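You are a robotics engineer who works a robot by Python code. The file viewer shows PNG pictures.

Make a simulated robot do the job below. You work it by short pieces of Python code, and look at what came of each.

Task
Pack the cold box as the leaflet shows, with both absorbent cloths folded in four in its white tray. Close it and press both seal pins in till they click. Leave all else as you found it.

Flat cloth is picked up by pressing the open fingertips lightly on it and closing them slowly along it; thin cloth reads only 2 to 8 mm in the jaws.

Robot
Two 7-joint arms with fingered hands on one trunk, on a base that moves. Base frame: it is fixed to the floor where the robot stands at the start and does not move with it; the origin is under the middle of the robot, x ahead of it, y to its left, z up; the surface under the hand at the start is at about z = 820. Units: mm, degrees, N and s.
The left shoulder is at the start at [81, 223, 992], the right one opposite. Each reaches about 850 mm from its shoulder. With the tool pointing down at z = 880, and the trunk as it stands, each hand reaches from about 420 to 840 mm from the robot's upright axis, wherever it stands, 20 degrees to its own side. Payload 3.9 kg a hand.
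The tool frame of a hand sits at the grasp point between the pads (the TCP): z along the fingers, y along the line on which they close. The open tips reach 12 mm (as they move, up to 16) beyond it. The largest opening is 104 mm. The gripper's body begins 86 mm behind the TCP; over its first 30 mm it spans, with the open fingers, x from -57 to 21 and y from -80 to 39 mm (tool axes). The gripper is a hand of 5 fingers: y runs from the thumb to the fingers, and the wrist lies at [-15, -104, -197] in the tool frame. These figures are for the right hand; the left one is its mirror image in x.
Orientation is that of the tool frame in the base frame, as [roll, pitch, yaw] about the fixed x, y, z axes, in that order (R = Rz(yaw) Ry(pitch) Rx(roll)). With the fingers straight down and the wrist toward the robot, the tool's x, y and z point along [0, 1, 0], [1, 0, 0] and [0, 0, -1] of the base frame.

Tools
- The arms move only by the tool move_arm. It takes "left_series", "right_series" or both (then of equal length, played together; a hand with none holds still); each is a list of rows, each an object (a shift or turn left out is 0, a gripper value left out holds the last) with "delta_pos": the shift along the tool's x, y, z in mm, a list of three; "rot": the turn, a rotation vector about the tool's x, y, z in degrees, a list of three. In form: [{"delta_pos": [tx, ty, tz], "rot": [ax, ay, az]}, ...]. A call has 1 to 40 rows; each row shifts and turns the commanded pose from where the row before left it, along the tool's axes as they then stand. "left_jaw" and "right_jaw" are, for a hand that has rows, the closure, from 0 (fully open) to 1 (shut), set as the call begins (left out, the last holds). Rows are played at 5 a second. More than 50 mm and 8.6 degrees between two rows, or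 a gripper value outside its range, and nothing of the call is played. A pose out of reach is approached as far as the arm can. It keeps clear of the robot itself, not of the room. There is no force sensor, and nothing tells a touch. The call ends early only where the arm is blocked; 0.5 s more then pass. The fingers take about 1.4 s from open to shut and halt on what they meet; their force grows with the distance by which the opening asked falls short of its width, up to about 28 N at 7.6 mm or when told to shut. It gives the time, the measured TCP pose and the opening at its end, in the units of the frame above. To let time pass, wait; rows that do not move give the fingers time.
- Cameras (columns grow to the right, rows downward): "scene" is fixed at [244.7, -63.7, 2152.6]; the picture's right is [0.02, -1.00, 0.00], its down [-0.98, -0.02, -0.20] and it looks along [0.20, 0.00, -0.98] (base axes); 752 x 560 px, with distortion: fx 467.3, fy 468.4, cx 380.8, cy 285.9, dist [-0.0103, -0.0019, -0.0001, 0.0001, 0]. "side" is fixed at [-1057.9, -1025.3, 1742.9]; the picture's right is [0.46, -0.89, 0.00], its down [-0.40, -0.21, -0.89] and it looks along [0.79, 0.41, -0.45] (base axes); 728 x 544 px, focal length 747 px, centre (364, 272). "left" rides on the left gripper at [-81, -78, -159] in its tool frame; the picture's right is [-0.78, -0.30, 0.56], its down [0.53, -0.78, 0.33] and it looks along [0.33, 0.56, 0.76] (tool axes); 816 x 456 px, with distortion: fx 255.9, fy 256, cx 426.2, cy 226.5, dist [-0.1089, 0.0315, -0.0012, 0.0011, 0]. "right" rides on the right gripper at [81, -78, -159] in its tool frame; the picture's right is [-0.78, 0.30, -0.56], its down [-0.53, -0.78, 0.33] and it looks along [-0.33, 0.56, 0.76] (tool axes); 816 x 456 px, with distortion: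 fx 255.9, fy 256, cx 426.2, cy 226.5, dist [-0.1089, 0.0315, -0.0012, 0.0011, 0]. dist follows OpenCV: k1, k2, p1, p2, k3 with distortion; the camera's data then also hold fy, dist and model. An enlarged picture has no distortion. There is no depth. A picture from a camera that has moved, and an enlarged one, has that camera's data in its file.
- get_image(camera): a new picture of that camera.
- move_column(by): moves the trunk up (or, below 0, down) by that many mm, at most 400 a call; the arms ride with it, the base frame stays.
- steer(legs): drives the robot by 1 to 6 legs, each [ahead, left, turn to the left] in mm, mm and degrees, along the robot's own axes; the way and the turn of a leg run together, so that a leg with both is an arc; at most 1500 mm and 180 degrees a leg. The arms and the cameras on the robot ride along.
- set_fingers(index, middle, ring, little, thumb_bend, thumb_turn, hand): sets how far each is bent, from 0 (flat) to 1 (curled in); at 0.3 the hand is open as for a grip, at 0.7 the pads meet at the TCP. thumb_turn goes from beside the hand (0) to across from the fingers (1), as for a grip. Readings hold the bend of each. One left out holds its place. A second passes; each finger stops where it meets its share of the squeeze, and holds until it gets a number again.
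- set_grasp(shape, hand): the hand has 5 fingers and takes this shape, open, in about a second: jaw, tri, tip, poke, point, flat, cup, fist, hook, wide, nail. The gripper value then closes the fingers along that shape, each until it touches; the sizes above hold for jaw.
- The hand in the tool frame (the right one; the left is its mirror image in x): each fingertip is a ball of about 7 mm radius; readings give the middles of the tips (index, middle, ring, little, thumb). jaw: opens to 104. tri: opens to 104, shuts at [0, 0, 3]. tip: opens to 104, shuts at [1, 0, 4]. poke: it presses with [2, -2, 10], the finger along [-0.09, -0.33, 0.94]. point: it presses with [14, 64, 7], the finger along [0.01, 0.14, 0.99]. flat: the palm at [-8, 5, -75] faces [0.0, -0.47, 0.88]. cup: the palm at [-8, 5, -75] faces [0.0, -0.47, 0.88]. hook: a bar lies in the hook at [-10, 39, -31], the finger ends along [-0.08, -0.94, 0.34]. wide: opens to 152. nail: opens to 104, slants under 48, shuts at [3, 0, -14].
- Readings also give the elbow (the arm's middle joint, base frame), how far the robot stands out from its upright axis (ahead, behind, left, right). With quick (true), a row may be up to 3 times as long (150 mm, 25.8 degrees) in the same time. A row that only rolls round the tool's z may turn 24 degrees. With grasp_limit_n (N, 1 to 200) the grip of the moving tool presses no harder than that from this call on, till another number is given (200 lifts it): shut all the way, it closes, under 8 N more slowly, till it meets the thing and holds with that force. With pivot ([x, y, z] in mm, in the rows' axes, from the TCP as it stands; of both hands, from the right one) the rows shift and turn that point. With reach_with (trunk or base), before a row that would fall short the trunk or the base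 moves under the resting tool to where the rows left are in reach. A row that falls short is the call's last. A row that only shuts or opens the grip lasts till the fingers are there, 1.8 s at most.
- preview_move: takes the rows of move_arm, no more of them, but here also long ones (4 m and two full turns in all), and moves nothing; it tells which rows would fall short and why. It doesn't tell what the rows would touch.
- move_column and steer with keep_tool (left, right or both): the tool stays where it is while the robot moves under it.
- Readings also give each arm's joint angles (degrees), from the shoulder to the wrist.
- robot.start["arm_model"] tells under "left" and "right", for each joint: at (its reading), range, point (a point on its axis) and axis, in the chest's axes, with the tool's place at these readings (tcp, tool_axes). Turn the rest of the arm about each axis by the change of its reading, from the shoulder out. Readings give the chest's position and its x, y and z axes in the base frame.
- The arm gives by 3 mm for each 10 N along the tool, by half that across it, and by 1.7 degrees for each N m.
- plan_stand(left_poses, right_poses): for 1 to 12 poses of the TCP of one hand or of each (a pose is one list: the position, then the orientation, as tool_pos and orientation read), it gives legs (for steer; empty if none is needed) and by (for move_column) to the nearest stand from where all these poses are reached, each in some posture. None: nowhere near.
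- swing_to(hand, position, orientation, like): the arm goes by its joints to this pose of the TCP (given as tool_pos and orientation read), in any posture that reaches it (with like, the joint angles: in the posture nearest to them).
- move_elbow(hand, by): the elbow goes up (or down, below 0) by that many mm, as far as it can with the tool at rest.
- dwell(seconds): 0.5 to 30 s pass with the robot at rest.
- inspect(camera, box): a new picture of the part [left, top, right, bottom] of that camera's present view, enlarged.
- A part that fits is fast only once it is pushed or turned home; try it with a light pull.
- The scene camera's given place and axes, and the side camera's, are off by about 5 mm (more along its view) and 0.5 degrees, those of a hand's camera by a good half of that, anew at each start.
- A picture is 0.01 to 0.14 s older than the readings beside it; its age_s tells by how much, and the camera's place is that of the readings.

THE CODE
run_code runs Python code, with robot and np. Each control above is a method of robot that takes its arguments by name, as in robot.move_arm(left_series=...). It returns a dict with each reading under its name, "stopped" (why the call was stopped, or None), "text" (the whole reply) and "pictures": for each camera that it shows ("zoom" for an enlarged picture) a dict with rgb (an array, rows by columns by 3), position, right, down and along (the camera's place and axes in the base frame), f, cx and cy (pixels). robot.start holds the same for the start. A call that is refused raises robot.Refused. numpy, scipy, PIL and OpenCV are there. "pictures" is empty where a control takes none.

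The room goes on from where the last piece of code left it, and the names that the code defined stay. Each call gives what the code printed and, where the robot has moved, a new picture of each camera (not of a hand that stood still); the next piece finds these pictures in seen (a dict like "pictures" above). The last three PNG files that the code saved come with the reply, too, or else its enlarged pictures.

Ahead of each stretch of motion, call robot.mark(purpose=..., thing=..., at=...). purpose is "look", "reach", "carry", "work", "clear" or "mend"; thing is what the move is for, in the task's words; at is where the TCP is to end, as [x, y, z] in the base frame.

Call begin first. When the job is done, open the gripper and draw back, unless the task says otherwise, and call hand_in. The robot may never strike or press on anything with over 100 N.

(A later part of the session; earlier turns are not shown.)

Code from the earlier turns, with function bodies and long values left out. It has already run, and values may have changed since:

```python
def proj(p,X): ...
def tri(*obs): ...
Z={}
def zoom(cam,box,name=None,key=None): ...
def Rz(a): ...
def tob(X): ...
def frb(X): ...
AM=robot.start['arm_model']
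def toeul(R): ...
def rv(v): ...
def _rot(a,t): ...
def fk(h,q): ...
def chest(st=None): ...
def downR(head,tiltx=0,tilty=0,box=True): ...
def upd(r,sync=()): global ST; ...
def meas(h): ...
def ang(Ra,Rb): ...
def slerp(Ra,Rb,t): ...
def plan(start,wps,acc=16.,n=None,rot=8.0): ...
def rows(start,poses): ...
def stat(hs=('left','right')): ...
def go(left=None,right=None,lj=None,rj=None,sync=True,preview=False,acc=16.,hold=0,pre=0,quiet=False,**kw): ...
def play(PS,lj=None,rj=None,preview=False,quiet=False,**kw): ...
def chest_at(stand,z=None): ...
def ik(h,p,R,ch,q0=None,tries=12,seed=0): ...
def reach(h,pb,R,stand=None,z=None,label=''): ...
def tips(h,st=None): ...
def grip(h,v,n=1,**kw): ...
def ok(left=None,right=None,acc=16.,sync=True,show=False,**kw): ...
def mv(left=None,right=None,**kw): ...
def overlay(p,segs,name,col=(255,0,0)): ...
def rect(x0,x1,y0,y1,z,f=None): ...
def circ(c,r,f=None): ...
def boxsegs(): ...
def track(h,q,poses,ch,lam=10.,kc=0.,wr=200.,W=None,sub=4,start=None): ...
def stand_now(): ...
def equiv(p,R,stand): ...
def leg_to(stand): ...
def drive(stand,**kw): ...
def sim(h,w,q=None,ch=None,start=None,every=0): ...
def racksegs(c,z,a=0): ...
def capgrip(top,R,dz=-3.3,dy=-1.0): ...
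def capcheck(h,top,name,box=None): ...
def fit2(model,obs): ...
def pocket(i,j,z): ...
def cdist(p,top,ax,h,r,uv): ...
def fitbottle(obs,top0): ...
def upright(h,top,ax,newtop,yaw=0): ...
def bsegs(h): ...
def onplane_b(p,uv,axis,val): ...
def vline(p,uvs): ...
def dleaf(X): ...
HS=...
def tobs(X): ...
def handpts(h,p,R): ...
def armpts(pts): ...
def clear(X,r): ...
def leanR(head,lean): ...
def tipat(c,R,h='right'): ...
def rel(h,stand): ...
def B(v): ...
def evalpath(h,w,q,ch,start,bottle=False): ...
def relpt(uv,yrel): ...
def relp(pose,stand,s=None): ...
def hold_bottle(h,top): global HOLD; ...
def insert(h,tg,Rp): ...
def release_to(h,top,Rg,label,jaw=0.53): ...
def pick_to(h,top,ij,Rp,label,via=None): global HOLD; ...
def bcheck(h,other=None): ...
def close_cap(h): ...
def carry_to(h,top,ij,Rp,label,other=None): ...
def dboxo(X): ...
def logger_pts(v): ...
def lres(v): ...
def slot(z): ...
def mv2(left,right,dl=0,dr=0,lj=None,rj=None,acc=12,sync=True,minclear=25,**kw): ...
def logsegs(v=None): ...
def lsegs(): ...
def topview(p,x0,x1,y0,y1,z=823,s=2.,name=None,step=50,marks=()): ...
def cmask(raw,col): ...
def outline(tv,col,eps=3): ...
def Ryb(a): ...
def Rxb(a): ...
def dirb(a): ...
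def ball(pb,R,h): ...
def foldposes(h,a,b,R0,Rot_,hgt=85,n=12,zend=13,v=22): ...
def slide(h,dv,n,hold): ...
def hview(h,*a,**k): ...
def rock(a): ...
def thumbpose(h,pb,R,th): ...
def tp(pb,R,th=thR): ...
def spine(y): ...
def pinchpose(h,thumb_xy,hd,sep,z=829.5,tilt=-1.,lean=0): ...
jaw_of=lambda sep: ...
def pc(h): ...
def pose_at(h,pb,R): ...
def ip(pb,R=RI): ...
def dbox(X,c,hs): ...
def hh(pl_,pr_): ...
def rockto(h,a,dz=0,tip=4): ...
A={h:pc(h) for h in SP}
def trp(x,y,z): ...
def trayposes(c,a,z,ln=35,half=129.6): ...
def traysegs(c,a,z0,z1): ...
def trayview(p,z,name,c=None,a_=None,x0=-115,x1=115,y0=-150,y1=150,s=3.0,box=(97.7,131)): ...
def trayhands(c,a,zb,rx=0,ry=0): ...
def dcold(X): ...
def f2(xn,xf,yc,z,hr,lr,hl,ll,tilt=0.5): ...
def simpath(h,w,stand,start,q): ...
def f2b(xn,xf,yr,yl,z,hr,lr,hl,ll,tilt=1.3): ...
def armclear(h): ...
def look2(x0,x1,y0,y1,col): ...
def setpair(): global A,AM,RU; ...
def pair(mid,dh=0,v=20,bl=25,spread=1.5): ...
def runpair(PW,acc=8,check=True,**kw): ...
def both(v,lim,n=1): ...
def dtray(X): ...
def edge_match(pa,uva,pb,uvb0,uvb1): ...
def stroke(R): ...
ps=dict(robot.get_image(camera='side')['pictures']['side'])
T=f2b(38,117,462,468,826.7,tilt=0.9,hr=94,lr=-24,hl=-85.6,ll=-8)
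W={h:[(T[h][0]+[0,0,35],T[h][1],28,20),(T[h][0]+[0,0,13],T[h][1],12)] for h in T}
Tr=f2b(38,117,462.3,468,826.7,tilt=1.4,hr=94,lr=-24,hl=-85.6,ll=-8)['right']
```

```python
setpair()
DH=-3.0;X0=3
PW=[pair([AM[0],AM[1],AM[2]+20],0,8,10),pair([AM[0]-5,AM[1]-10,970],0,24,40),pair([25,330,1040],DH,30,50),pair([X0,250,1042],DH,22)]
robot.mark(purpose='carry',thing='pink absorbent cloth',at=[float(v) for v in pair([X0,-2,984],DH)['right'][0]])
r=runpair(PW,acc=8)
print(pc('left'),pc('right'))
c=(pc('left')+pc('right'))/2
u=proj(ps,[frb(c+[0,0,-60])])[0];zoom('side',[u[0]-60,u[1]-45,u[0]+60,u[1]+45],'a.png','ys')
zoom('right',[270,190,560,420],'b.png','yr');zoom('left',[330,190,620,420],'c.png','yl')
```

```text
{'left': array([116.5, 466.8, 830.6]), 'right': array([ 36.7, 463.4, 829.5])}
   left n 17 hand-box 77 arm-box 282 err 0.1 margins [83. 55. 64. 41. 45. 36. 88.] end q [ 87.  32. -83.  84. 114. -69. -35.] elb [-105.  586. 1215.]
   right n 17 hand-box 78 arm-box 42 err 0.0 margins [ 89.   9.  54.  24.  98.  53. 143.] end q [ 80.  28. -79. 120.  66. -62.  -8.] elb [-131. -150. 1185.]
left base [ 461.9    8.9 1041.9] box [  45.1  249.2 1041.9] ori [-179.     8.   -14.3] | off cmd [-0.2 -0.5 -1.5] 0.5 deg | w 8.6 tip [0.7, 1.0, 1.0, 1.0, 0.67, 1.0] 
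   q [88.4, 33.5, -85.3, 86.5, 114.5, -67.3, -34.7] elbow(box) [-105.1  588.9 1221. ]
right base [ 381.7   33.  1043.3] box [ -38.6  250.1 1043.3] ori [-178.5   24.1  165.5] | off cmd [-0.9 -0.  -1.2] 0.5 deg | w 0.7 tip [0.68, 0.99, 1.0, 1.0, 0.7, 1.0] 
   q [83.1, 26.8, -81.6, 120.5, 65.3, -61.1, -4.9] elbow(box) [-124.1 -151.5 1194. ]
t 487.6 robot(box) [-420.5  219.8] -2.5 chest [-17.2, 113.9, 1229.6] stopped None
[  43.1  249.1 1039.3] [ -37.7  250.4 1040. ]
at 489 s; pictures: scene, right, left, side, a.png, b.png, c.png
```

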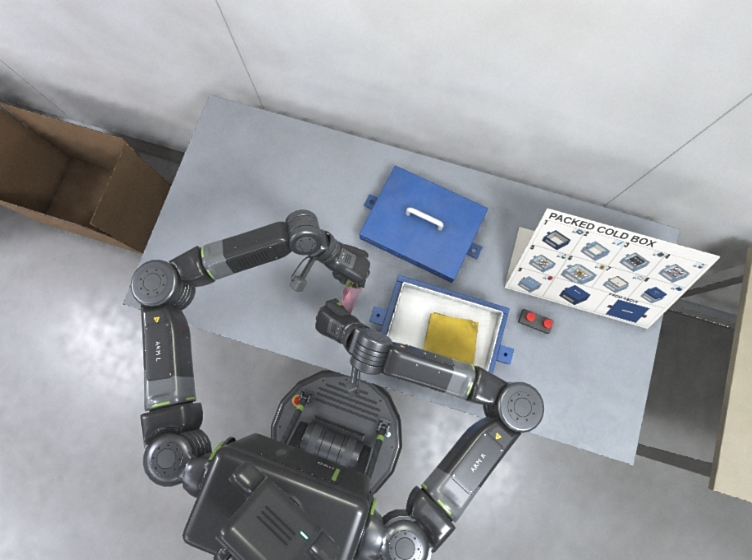

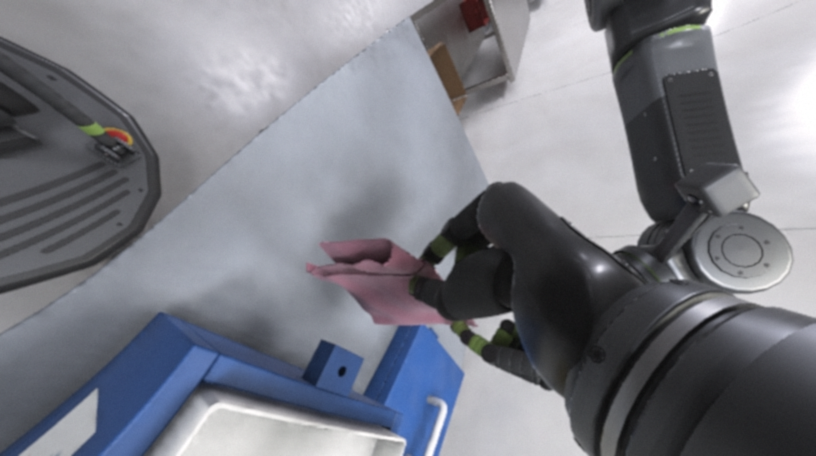

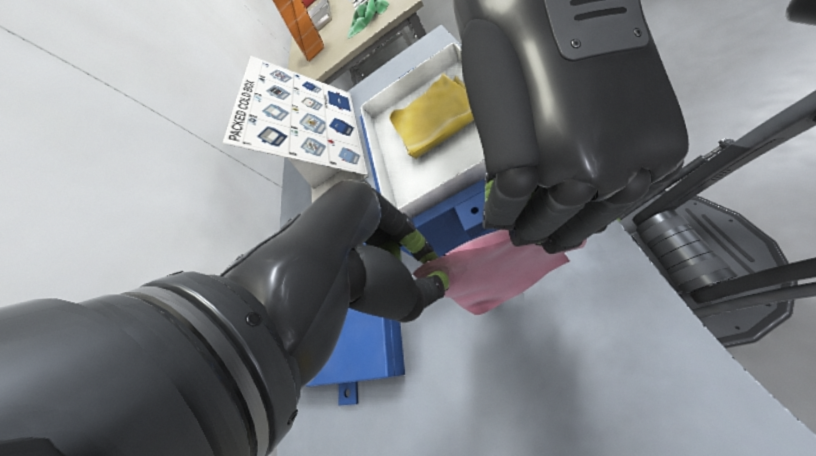

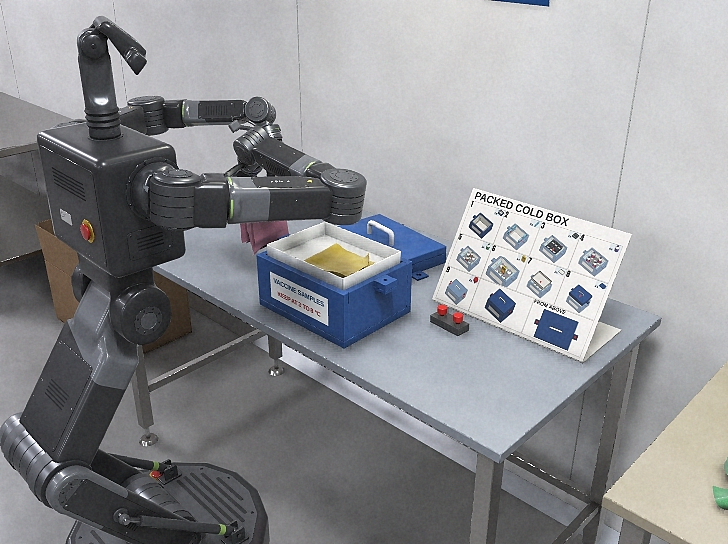

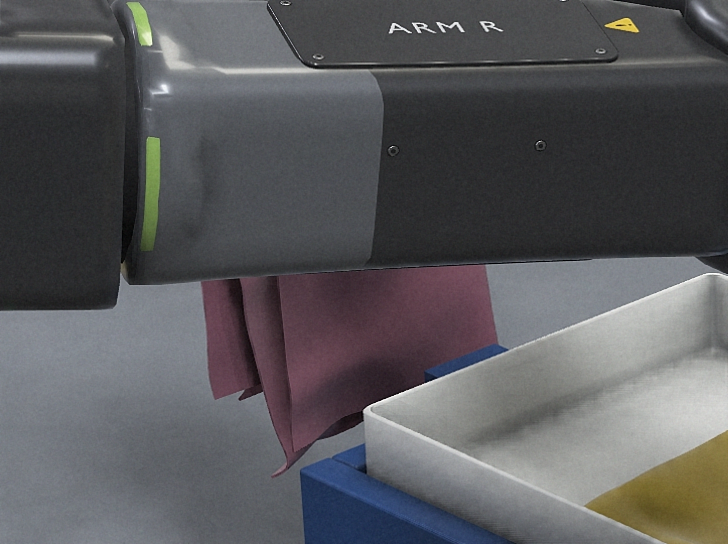

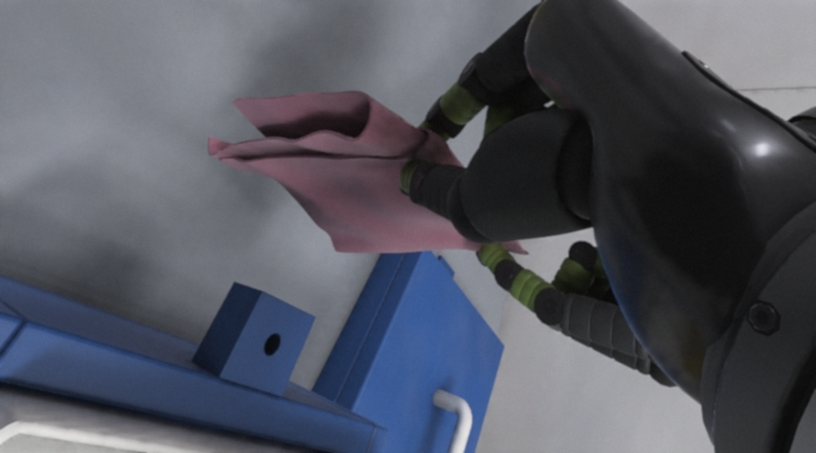

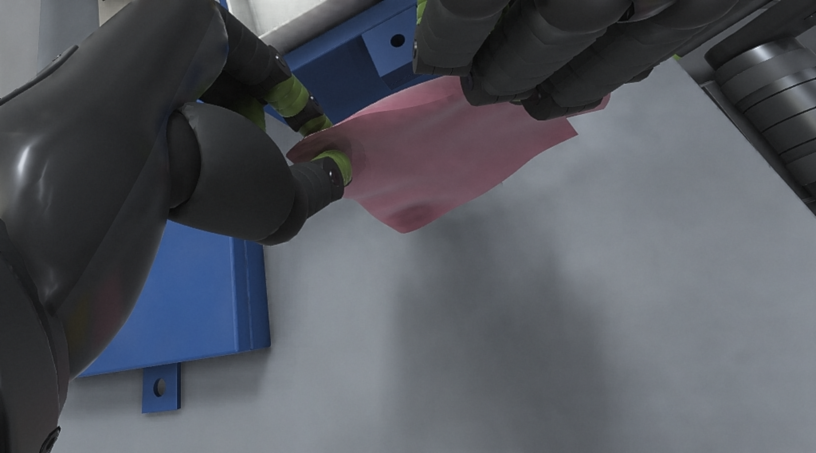

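```python
for nm,o in[('inner-',[(Z['yr'],(208,140)),(Z['ys'],(273,476))]),('outer-',[(Z['yr'],(219,159)),(Z['ys'],(294,451))]),('inner+',[(Z['yr'],(235,100)),(Z['ys'],(215,398))]),('outer+',[(Z['yl'],(577,135)),(Z['ys'],(239,400))]),('inner+ b',[(Z['yl'],(607,108)),(Z['ys'],(215,398))])]:
    X,e=tri(*o);print(nm,tob(X).round(),e.round(1))
for y in(235,245,255):print('spine-',onplane_b(Z['yr'],(335,250),1,y).round(),'spine+',onplane_b(Z['yl'],(403,233),1,y+20).round())
```

```text
inner- [-58. 244. 908.] [0.5 0.5]
outer- [-52. 235. 920.] [0.3 0.3]
inner+ [-77. 256. 947.] [0.2 0.2]
outer+ [-61. 260. 939.] [0.1 0.1]
inner+ b [-79. 255. 948.] [1. 1.]
spine- [ 81. 235. 895.] spine+ [ 68. 255. 849.]
spine- [122. 245. 853.] spine+ [ 56. 265. 901.]
spine- [163. 255. 810.] spine+ [ 45. 275. 954.]
at 489 s; pictures: none, as the robot has not moved
```

```python
X0=4
PW=[pair([X0,130,1036],DH,18,25),pair([X0,70,1012],DH,15,20),pair([X0,22,996],DH,13,15),pair([X0,-8,984],DH,10)]
for h in A:
    ps_=plan(meas(h),[w[h] for w in PW],8);print(h,min((dtray(handpts(h,*a)[0])-HS[:,3]).min() for a in ps_))
r=runpair(PW)
print(pc('left'),pc('right'))
p2=dict(robot.get_image(camera='left')['pictures']['left']);p2['name']='left'
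tv=topview(p2,-105,105,-60,140,z=958,s=4,name='c.png',step=25);outline(tv,'p',1.5)
zoom('right',[330,110,560,340],'b.png','yr');zoom('scene',[360,265,525,405],'a.png','ysc')
```

```text
left 17.827957916433434
right 20.893452479527074
   left n 20 hand-box -16 arm-box 147 err 0.0 margins [ 82.  10.  58.  40.  50.  48. 136.] end q [ 84. -13. -89.  42. 111. -61. -36.] elb [ -92.  338. 1197.]
   right n 20 hand-box -15 arm-box 141 err 0.0 margins [ 88.  52.  65.  17.  67.  55. 112.] end q [ 72.  73. -80. 122.  97. -46. -60.] elb [-325. -314. 1199.]
left base [ 391.9 -238.5  986.7] box [ 46.6  -7.9 986.7] ori [-178.9    8.2  -14.8] | off cmd [0.1 0.4 0.1] 0.1 deg | w 8.6 tip [0.7, 1.0, 1.0, 1.0, 0.67, 1.0] 
   q [83.9, -9.8, -87.3, 47.5, 108.6, -61.1, -33.4] elbow(box) [ -83.1  347.5 1194. ]
right base [ 311.8 -215.1  987.2] box [-36.8  -7.7 987.2] ori [-178.5   24.1  166. ] | off cmd [ 0.8 -0.  -0.1] 0.2 deg | w 0.7 tip [0.68, 0.99, 1.0, 1.0, 0.7, 1.0] 
   q [71.2, 72.4, -78.8, 123.6, 93.9, -46.8, -57.0] elbow(box) [-318.2 -319.  1195. ]
t 494.3 robot(box) [-420.5  219.8] -2.5 chest [-18.8, 111.0, 1230.4] stopped None
[ 44.6  -8.  984.1] [-36.2  -8.5 984.2]
p area 16034 (0.24 of flat) [(73, 97), (42, 102), (-7, 101), (-22, 105), (-58, 107), (-59, 84), (-62, 81), (-61, 69), (-77, 67), (-83, 8), (-72, 8), (-57, 12), (-40, 8), (-33, -4), (-20, -9), (-16, -13), (-20, -23), (-17, -28), (20, -33), (49, -30), (48, -26), (45, -25), (41, -18), (42, -17), (45, -21), (43, -10), (46, -3), (54, 3), (63, 5), (66, 20), (65, 52)]
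at 495 s; pictures: scene, right, left, side, c.png, b.png, a.png
```

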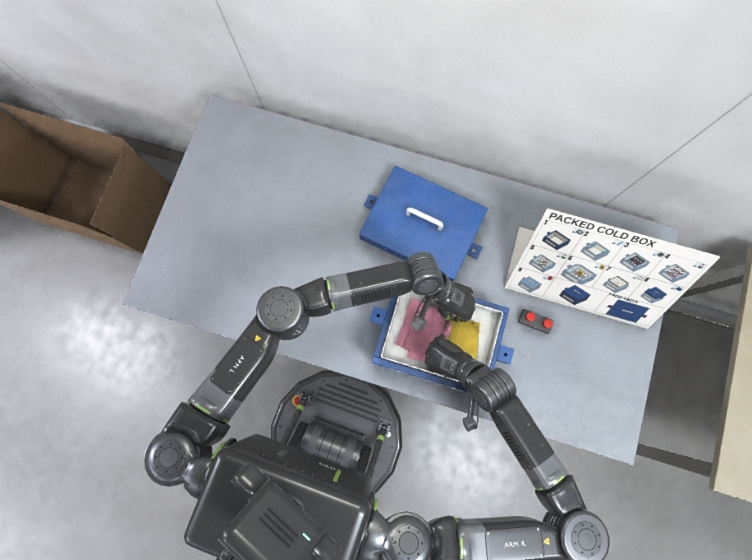

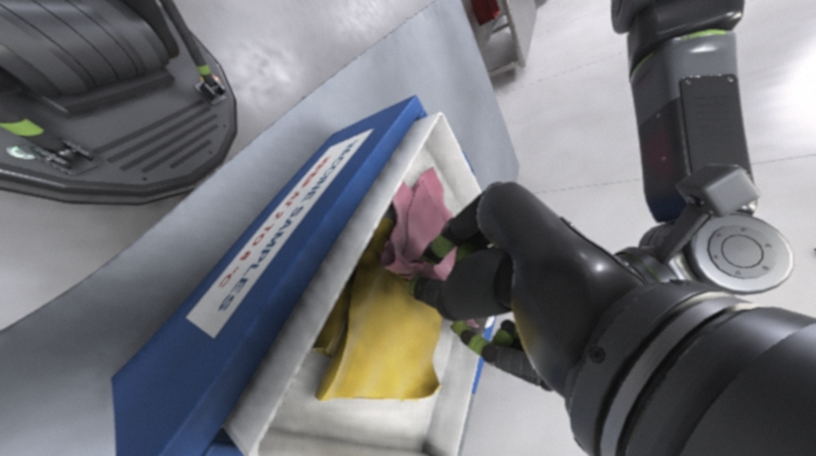

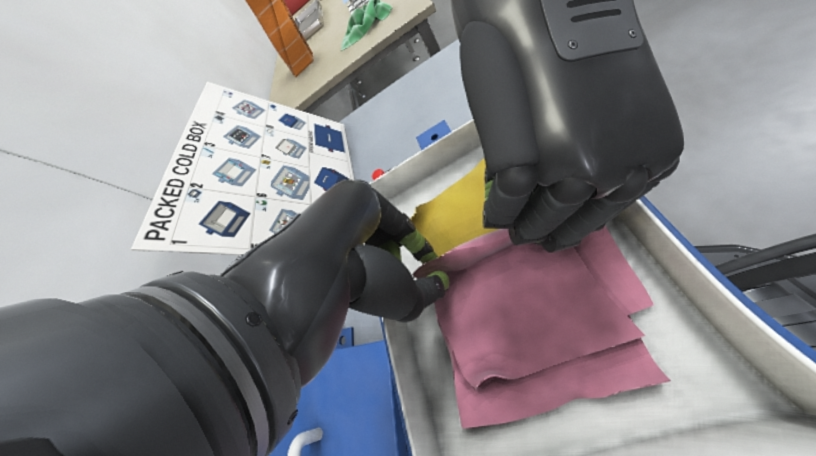

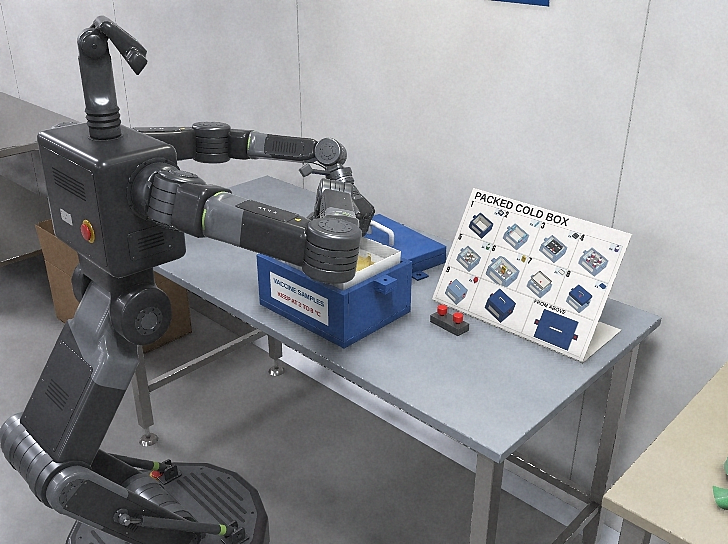

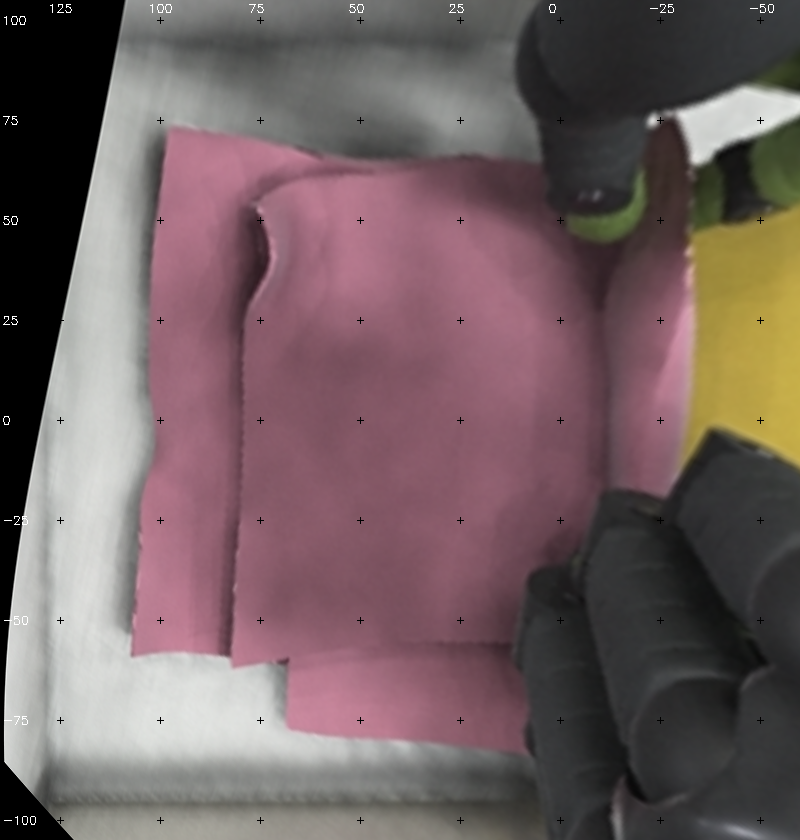

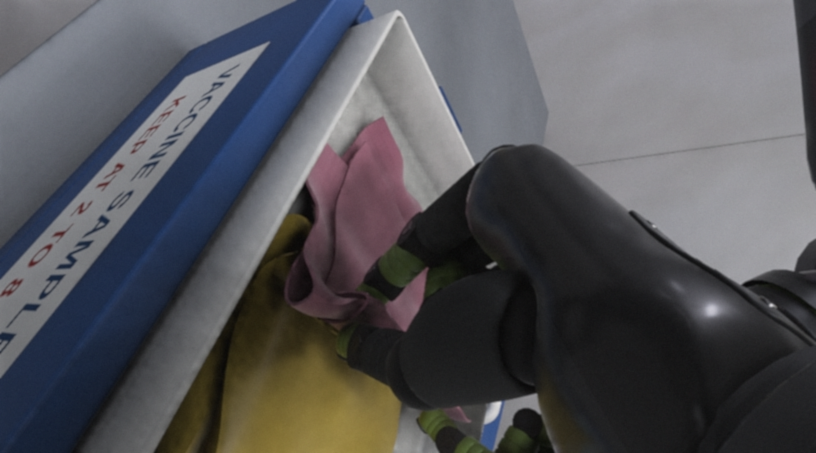

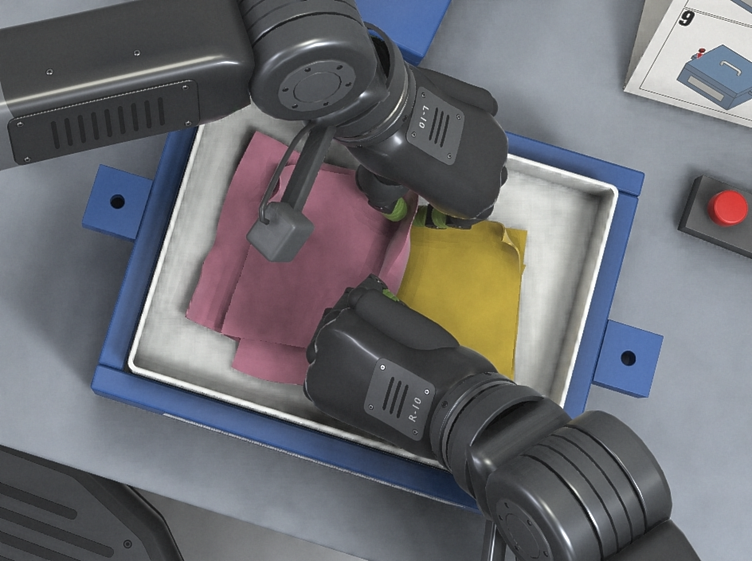

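```python
PW=[pair([X0,38,1020],DH,16,20),pair([X0,82,1055],DH,14,12),pair([X0,110,1059],DH,8)]
robot.mark(purpose='work',thing='pink absorbent cloth',at=[float(v) for v in pair([X0,33,984],DH)['right'][0]])
r=runpair(PW,check=False)
print(pc('left'),pc('right'))
zoom('right',[270,200,480,360],'b.png','yr');zoom('left',[400,220,620,380],'c.png','yl');zoom('side',[250,195,350,270],'a.png','ys')
```

```text
left base [ 424.6 -125.  1061.1] box [  46.5  110.2 1061.1] ori [-179.     8.2  -14.8] | off cmd [-0.   0.6 -0.5] 0.0 deg | w 8.6 tip [0.7, 1.0, 1.0, 1.0, 0.67, 1.0] 
   q [90.7, 12.1, -85.3, 72.4, 111.9, -65.6, -27.4] elbow(box) [ -70.2  472.  1234. ]
right base [ 344.2 -100.6 1062.7] box [ -37.5  111.3 1062.7] ori [-179.1   23.9  165.8] | off cmd [-0.2  0.2  0.7] 0.4 deg | w 0.7 tip [0.68, 0.99, 1.0, 1.0, 0.7, 1.0] 
   q [83.4, 53.2, -77.3, 127.6, 83.9, -56.3, -26.8] elbow(box) [-217.4 -268.  1209. ]
t 497.6 robot(box) [-420.5  219.8] -2.5 chest [-18.0, 112.5, 1230.5] stopped None
[  44.5  110.2 1058.5] [ -36.9  110.5 1059.7]
at 498 s; pictures: scene, right, left, side, b.png, c.png, a.png
```

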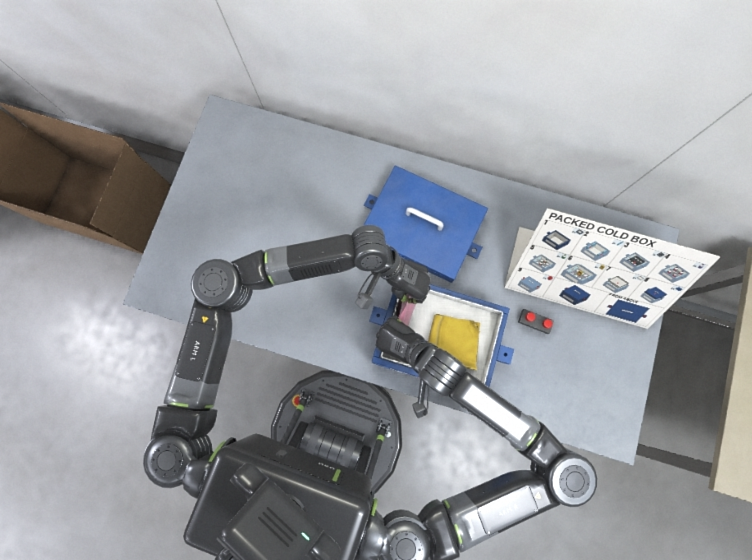

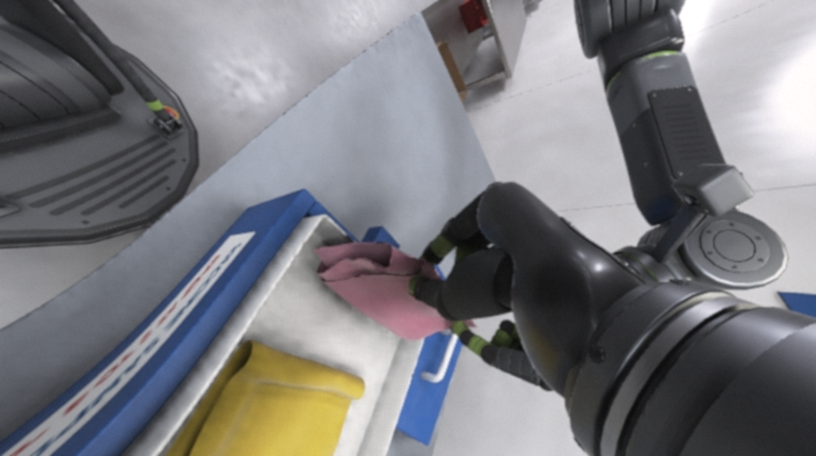

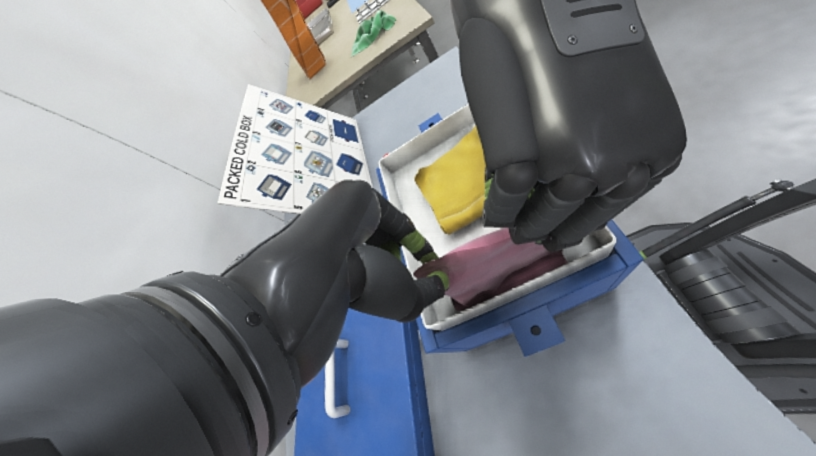

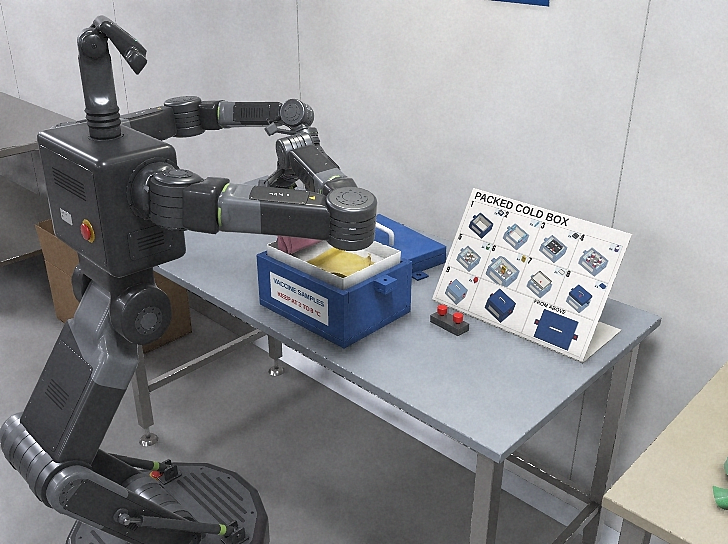

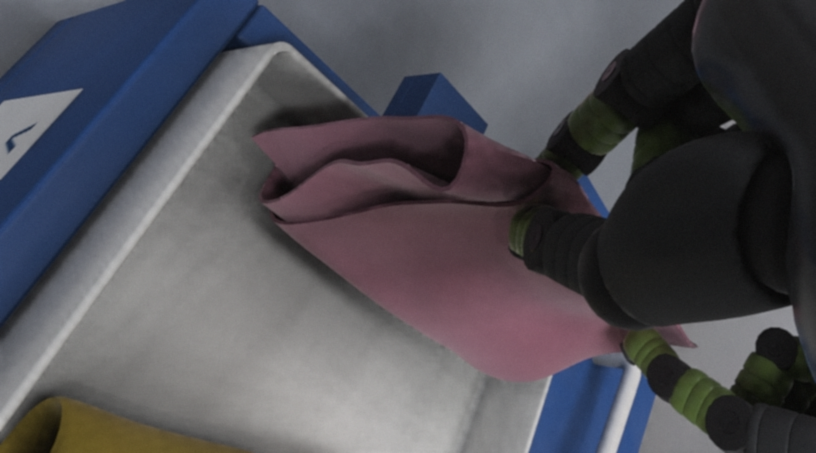

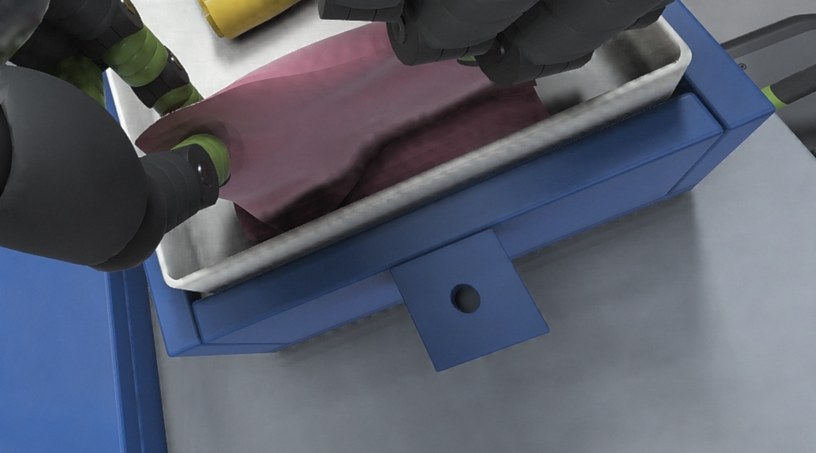

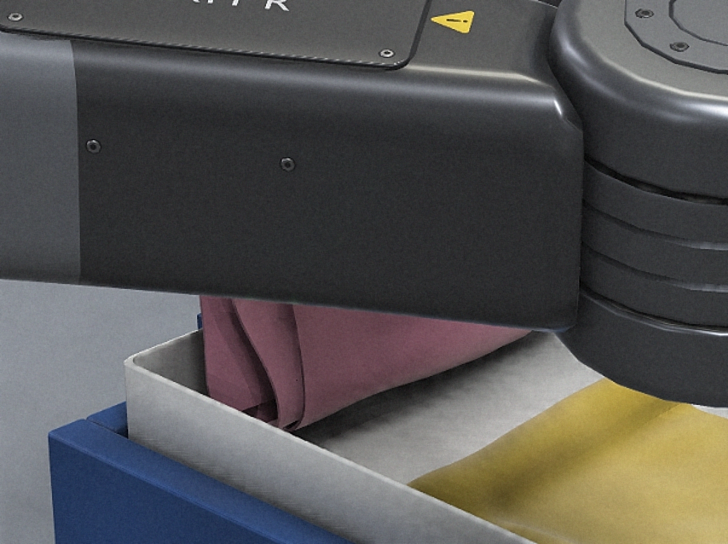

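```python
for uv in[(280,232),(330,195),(365,163),(430,118),(490,88),(535,83)]:print(uv,onplane_b(Z['yl'],uv,2,960).round(),onplane_b(Z['yl'],uv,2,965).round())
print('rim shadow on floor',[onplane_b(Z['yl'],uv,2,955).round() for uv in[(255,243),(400,178),(548,115)]])
X,e=tri((Z['yr'],(253,137)),(Z['ys'],(207,393)));print('inner+',tob(X).round(),e.round(1))
X,e=tri((Z['yr'],(276,224)),(Z['ys'],(298,424)));print('outer- belly',tob(X).round(),e.round(1))
X,e=tri((Z['yr'],(262,200)),(Z['ys'],(278,420)));print('inner- belly',tob(X).round(),e.round(1))
```

```text
(280, 232) [ 55. 122. 960.] [ 54. 123. 965.]
(330, 195) [ 30. 117. 960.] [ 29. 118. 965.]
(365, 163) [ 11. 111. 960.] [ 11. 112. 965.]
(430, 118) [-20. 105. 960.] [-20. 106. 965.]
(490, 88) [-45. 104. 960.] [-45. 105. 965.]
(535, 83) [-60. 109. 960.] [-59. 111. 965.]
rim shadow on floor [array([ 68., 121., 955.]), array([  2., 120., 955.]), array([-58., 121., 955.])]
inner+ [-83. 105. 980.] [0.6 0.6]
outer- belly [-52.  93. 963.] [2.5 2.5]
inner- belly [-61.  95. 966.] [0.6 0.6]
at 498 s; pictures: none, as the robot has not moved
```

```python
PW=[pair([X0,121,1058],DH,8,4),pair([X0,119,1042],DH,8,8),pair([X0,78,1012],DH,13,20),pair([X0,36,986],DH,10)]
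r=runpair(PW,check=False)
print(pc('left'),pc('right'))
p2=dict(robot.get_image(camera='left')['pictures']['left']);p2['name']='left'
tv=topview(p2,-105,105,-40,140,z=958,s=4,name='c.png',step=25);outline(tv,'p',1.5)
zoom('right',[330,140,530,340],'b.png','yr');zoom('scene',[360,265,525,405],'a.png','ysc')
```

```text
left base [ 403.8 -197.   988.3] box [ 46.5  35.3 988.3] ori [-178.9    8.2  -14.8] | off cmd [-0.3 -0.3 -0.3] 0.1 deg | w 8.6 tip [0.7, 1.0, 1.0, 1.0, 0.67, 1.0] 
   q [84.4, -1.0, -88.3, 58.6, 108.7, -60.2, -30.9] elbow(box) [ -72.6  397.4 1196. ]
right base [ 323.6 -172.7  988.5] box [-37.3  36.3 988.5] ori [-178.7   24.1  165.9] | off cmd [-0.2 -0.9 -0.5] 0.0 deg | w 0.7 tip [0.68, 0.99, 1.0, 1.0, 0.7, 1.0] 
   q [74.5, 66.1, -82.1, 125.9, 85.8, -46.4, -45.1] elbow(box) [-284.5 -306.1 1191. ]
t 501.0 robot(box) [-420.5  219.8] -2.5 chest [-18.6, 111.1, 1229.7] stopped None
[ 44.5  35.2 985.7] [-36.7  35.5 985.5]
p area 13145 (0.19 of flat) [(73, 114), (65, 118), (30, 123), (-58, 126), (-58, 107), (-64, 105), (-76, 106), (-81, 102), (-84, 95), (-81, 53), (-72, 52), (-59, 57), (-40, 52), (-36, 41), (-22, 36), (-17, 30), (-20, 21), (-18, 15), (14, 10), (51, 12), (52, 14), (45, 18), (48, 21), (46, 22), (44, 20), (46, 23), (43, 34), (48, 41), (52, 42), (57, 47), (63, 46), (64, 76), (71, 100)]
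at 501 s; pictures: scene, right, left, side, c.png, b.png, a.png
```

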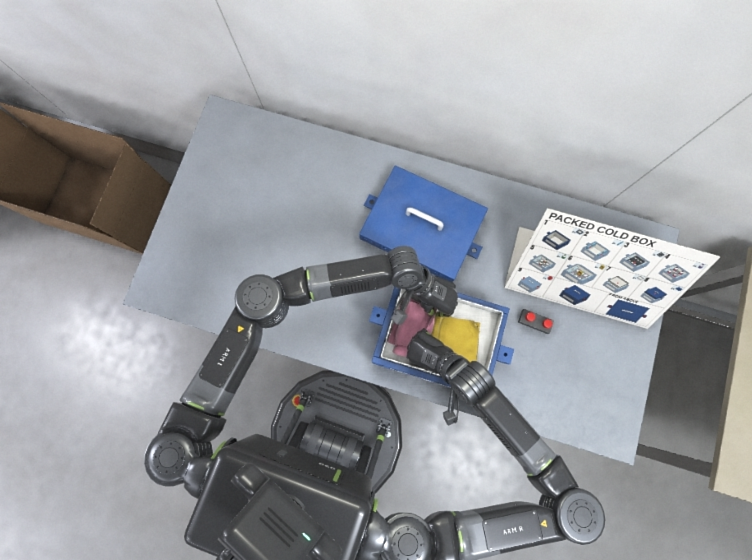

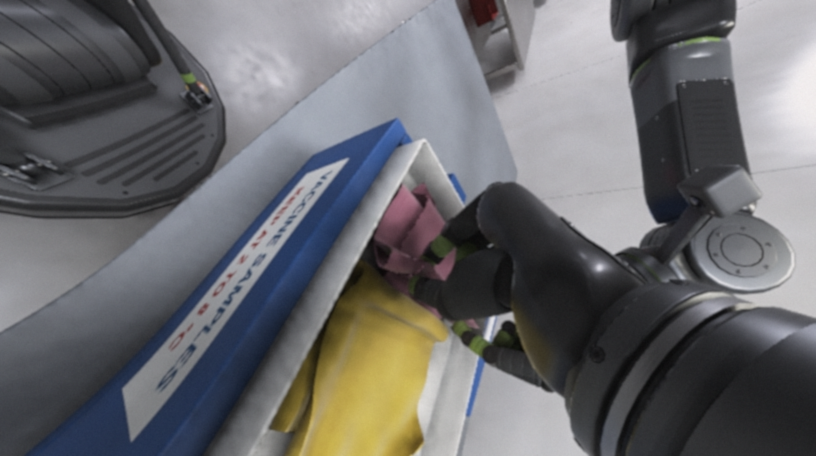

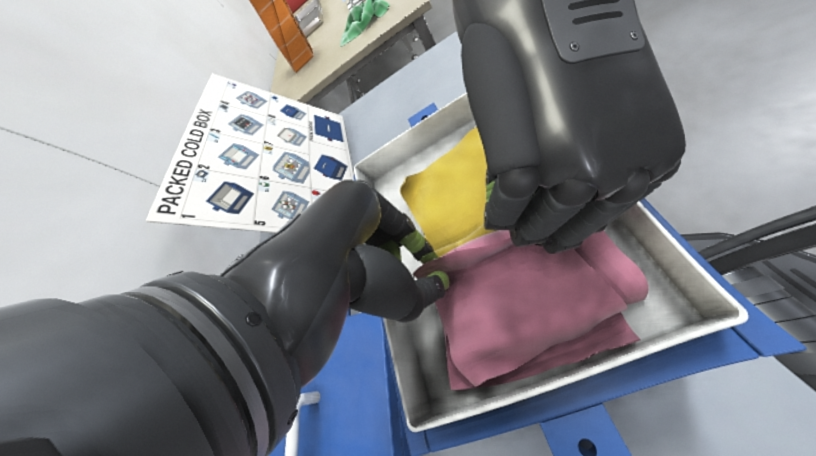

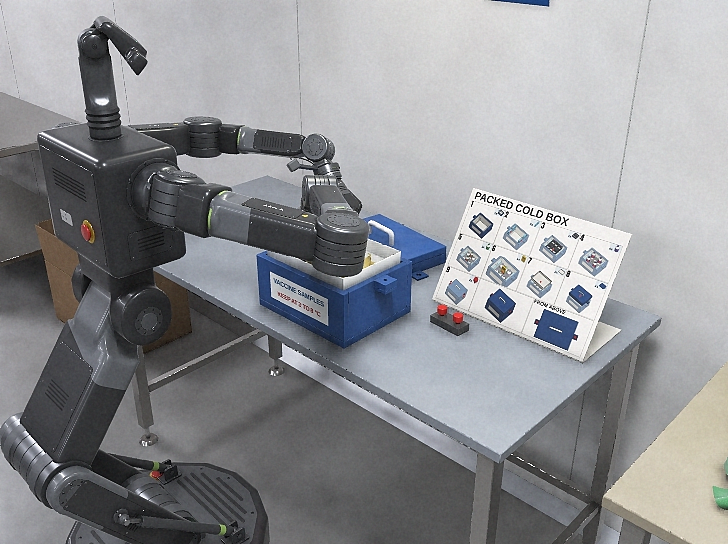

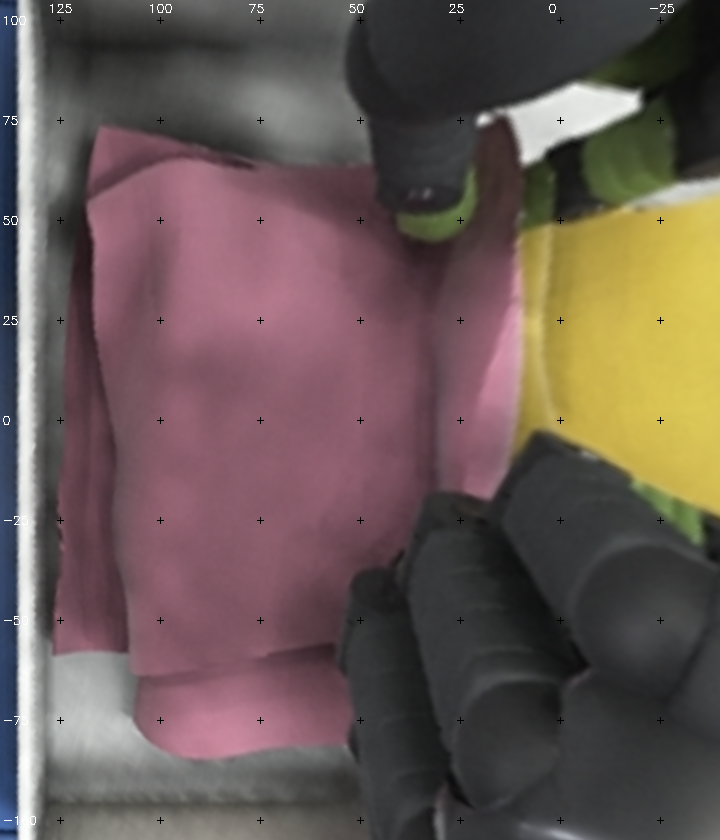

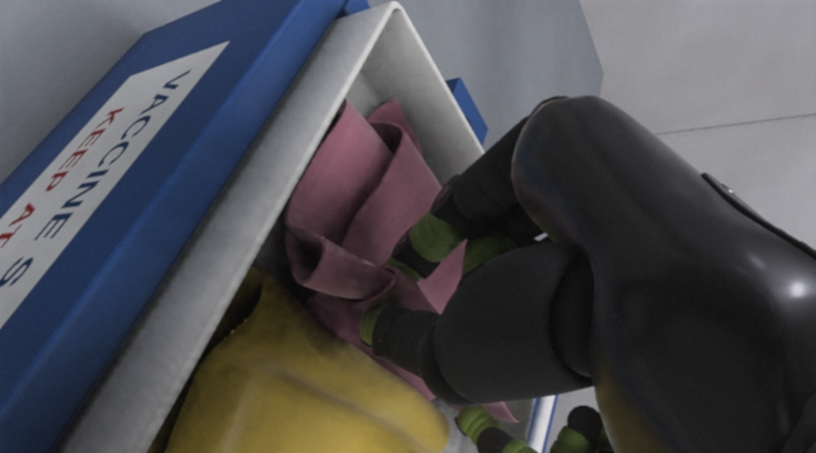

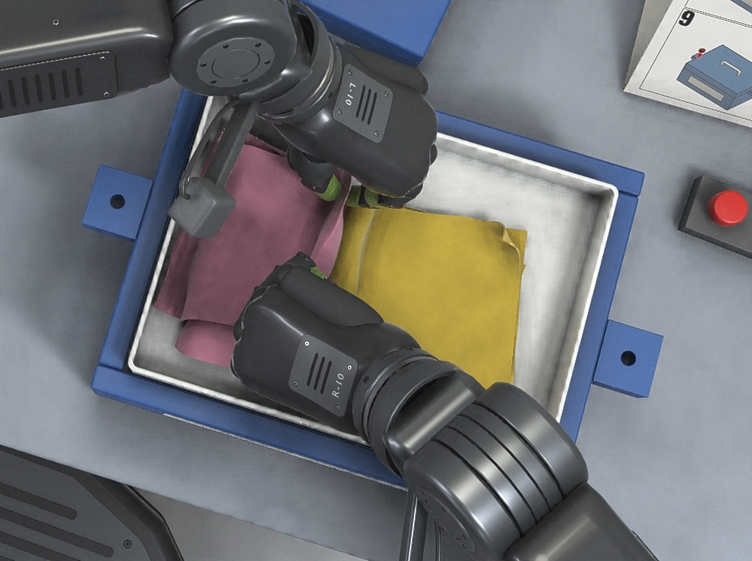

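```python
zoom('right',[375,175,455,245],'b.png','yr');zoom('scene',[385,315,430,365],'a.png','ysc');zoom('left',[540,255,670,365],'c.png','yl')
```

```text
at 501 s; pictures: b.png, a.png, c.png
```

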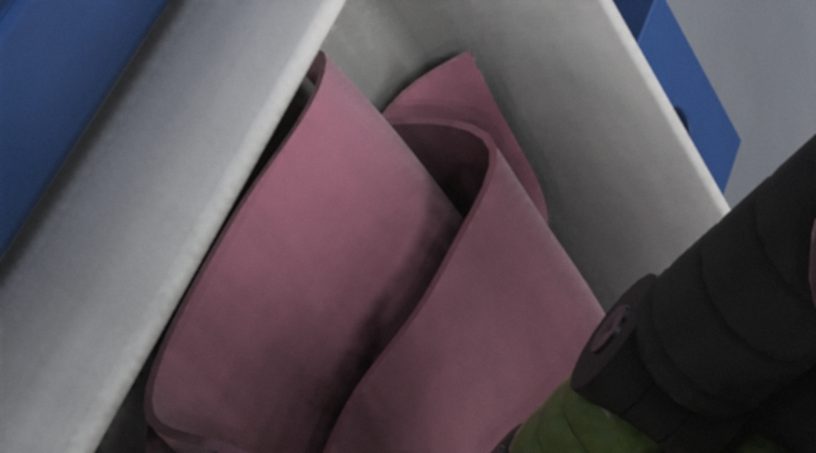

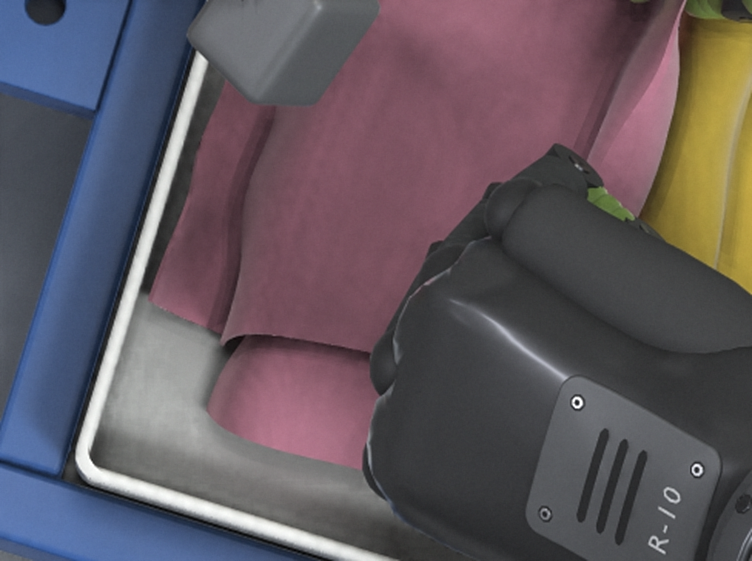

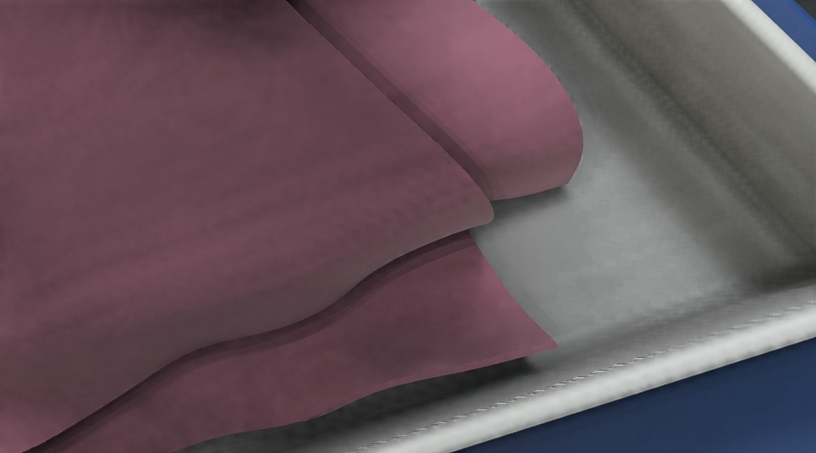

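```python
PW=[pair([X0,62,1035],DH,18,20),pair([X0,92,1068],DH,14,10),pair([X0,119,1070],DH,9)]
robot.mark(purpose='mend',thing='pink absorbent cloth',at=[float(v) for v in pair([X0,22,985],DH)['right'][0]])
r=runpair(PW,check=False)
print(pc('left'),pc('right'))
zoom('right',[290,215,440,330],'b.png','yr');zoom('left',[400,220,620,380],'c.png','yl');zoom('side',[258,215,328,268],'a.png','ys')
```

```text
left base [ 427.4 -116.7 1072.1] box [  46.9  119.  1072.1] ori [-179.4    8.1  -14.9] | off cmd [ 0.3  0.2 -0.5] 0.4 deg | w 8.6 tip [0.7, 1.0, 1.0, 1.0, 0.67, 1.0] 
   q [91.2, 13.6, -84.1, 73.5, 112.3, -66.6, -27.3] elbow(box) [ -71.8  480.9 1237. ]
right base [ 346.8  -91.3 1073. ] box [ -37.6  121.  1073. ] ori [-178.6   24.   166. ] | off cmd [-0.1  0.8 -0. ] 0.1 deg | w 0.7 tip [0.68, 0.99, 1.0, 1.0, 0.7, 1.0] 
   q [85.1, 51.1, -76.9, 127.4, 83.8, -57.9, -24.5] elbow(box) [-207.  -260.8 1214. ]
t 503.6 robot(box) [-420.5  219.8] -2.5 chest [-17.8, 112.6, 1230.3] stopped None
[  44.9  118.9 1069.5] [ -37.   120.2 1070. ]
at 504 s; pictures: scene, right, left, side, b.png, c.png, a.png
```

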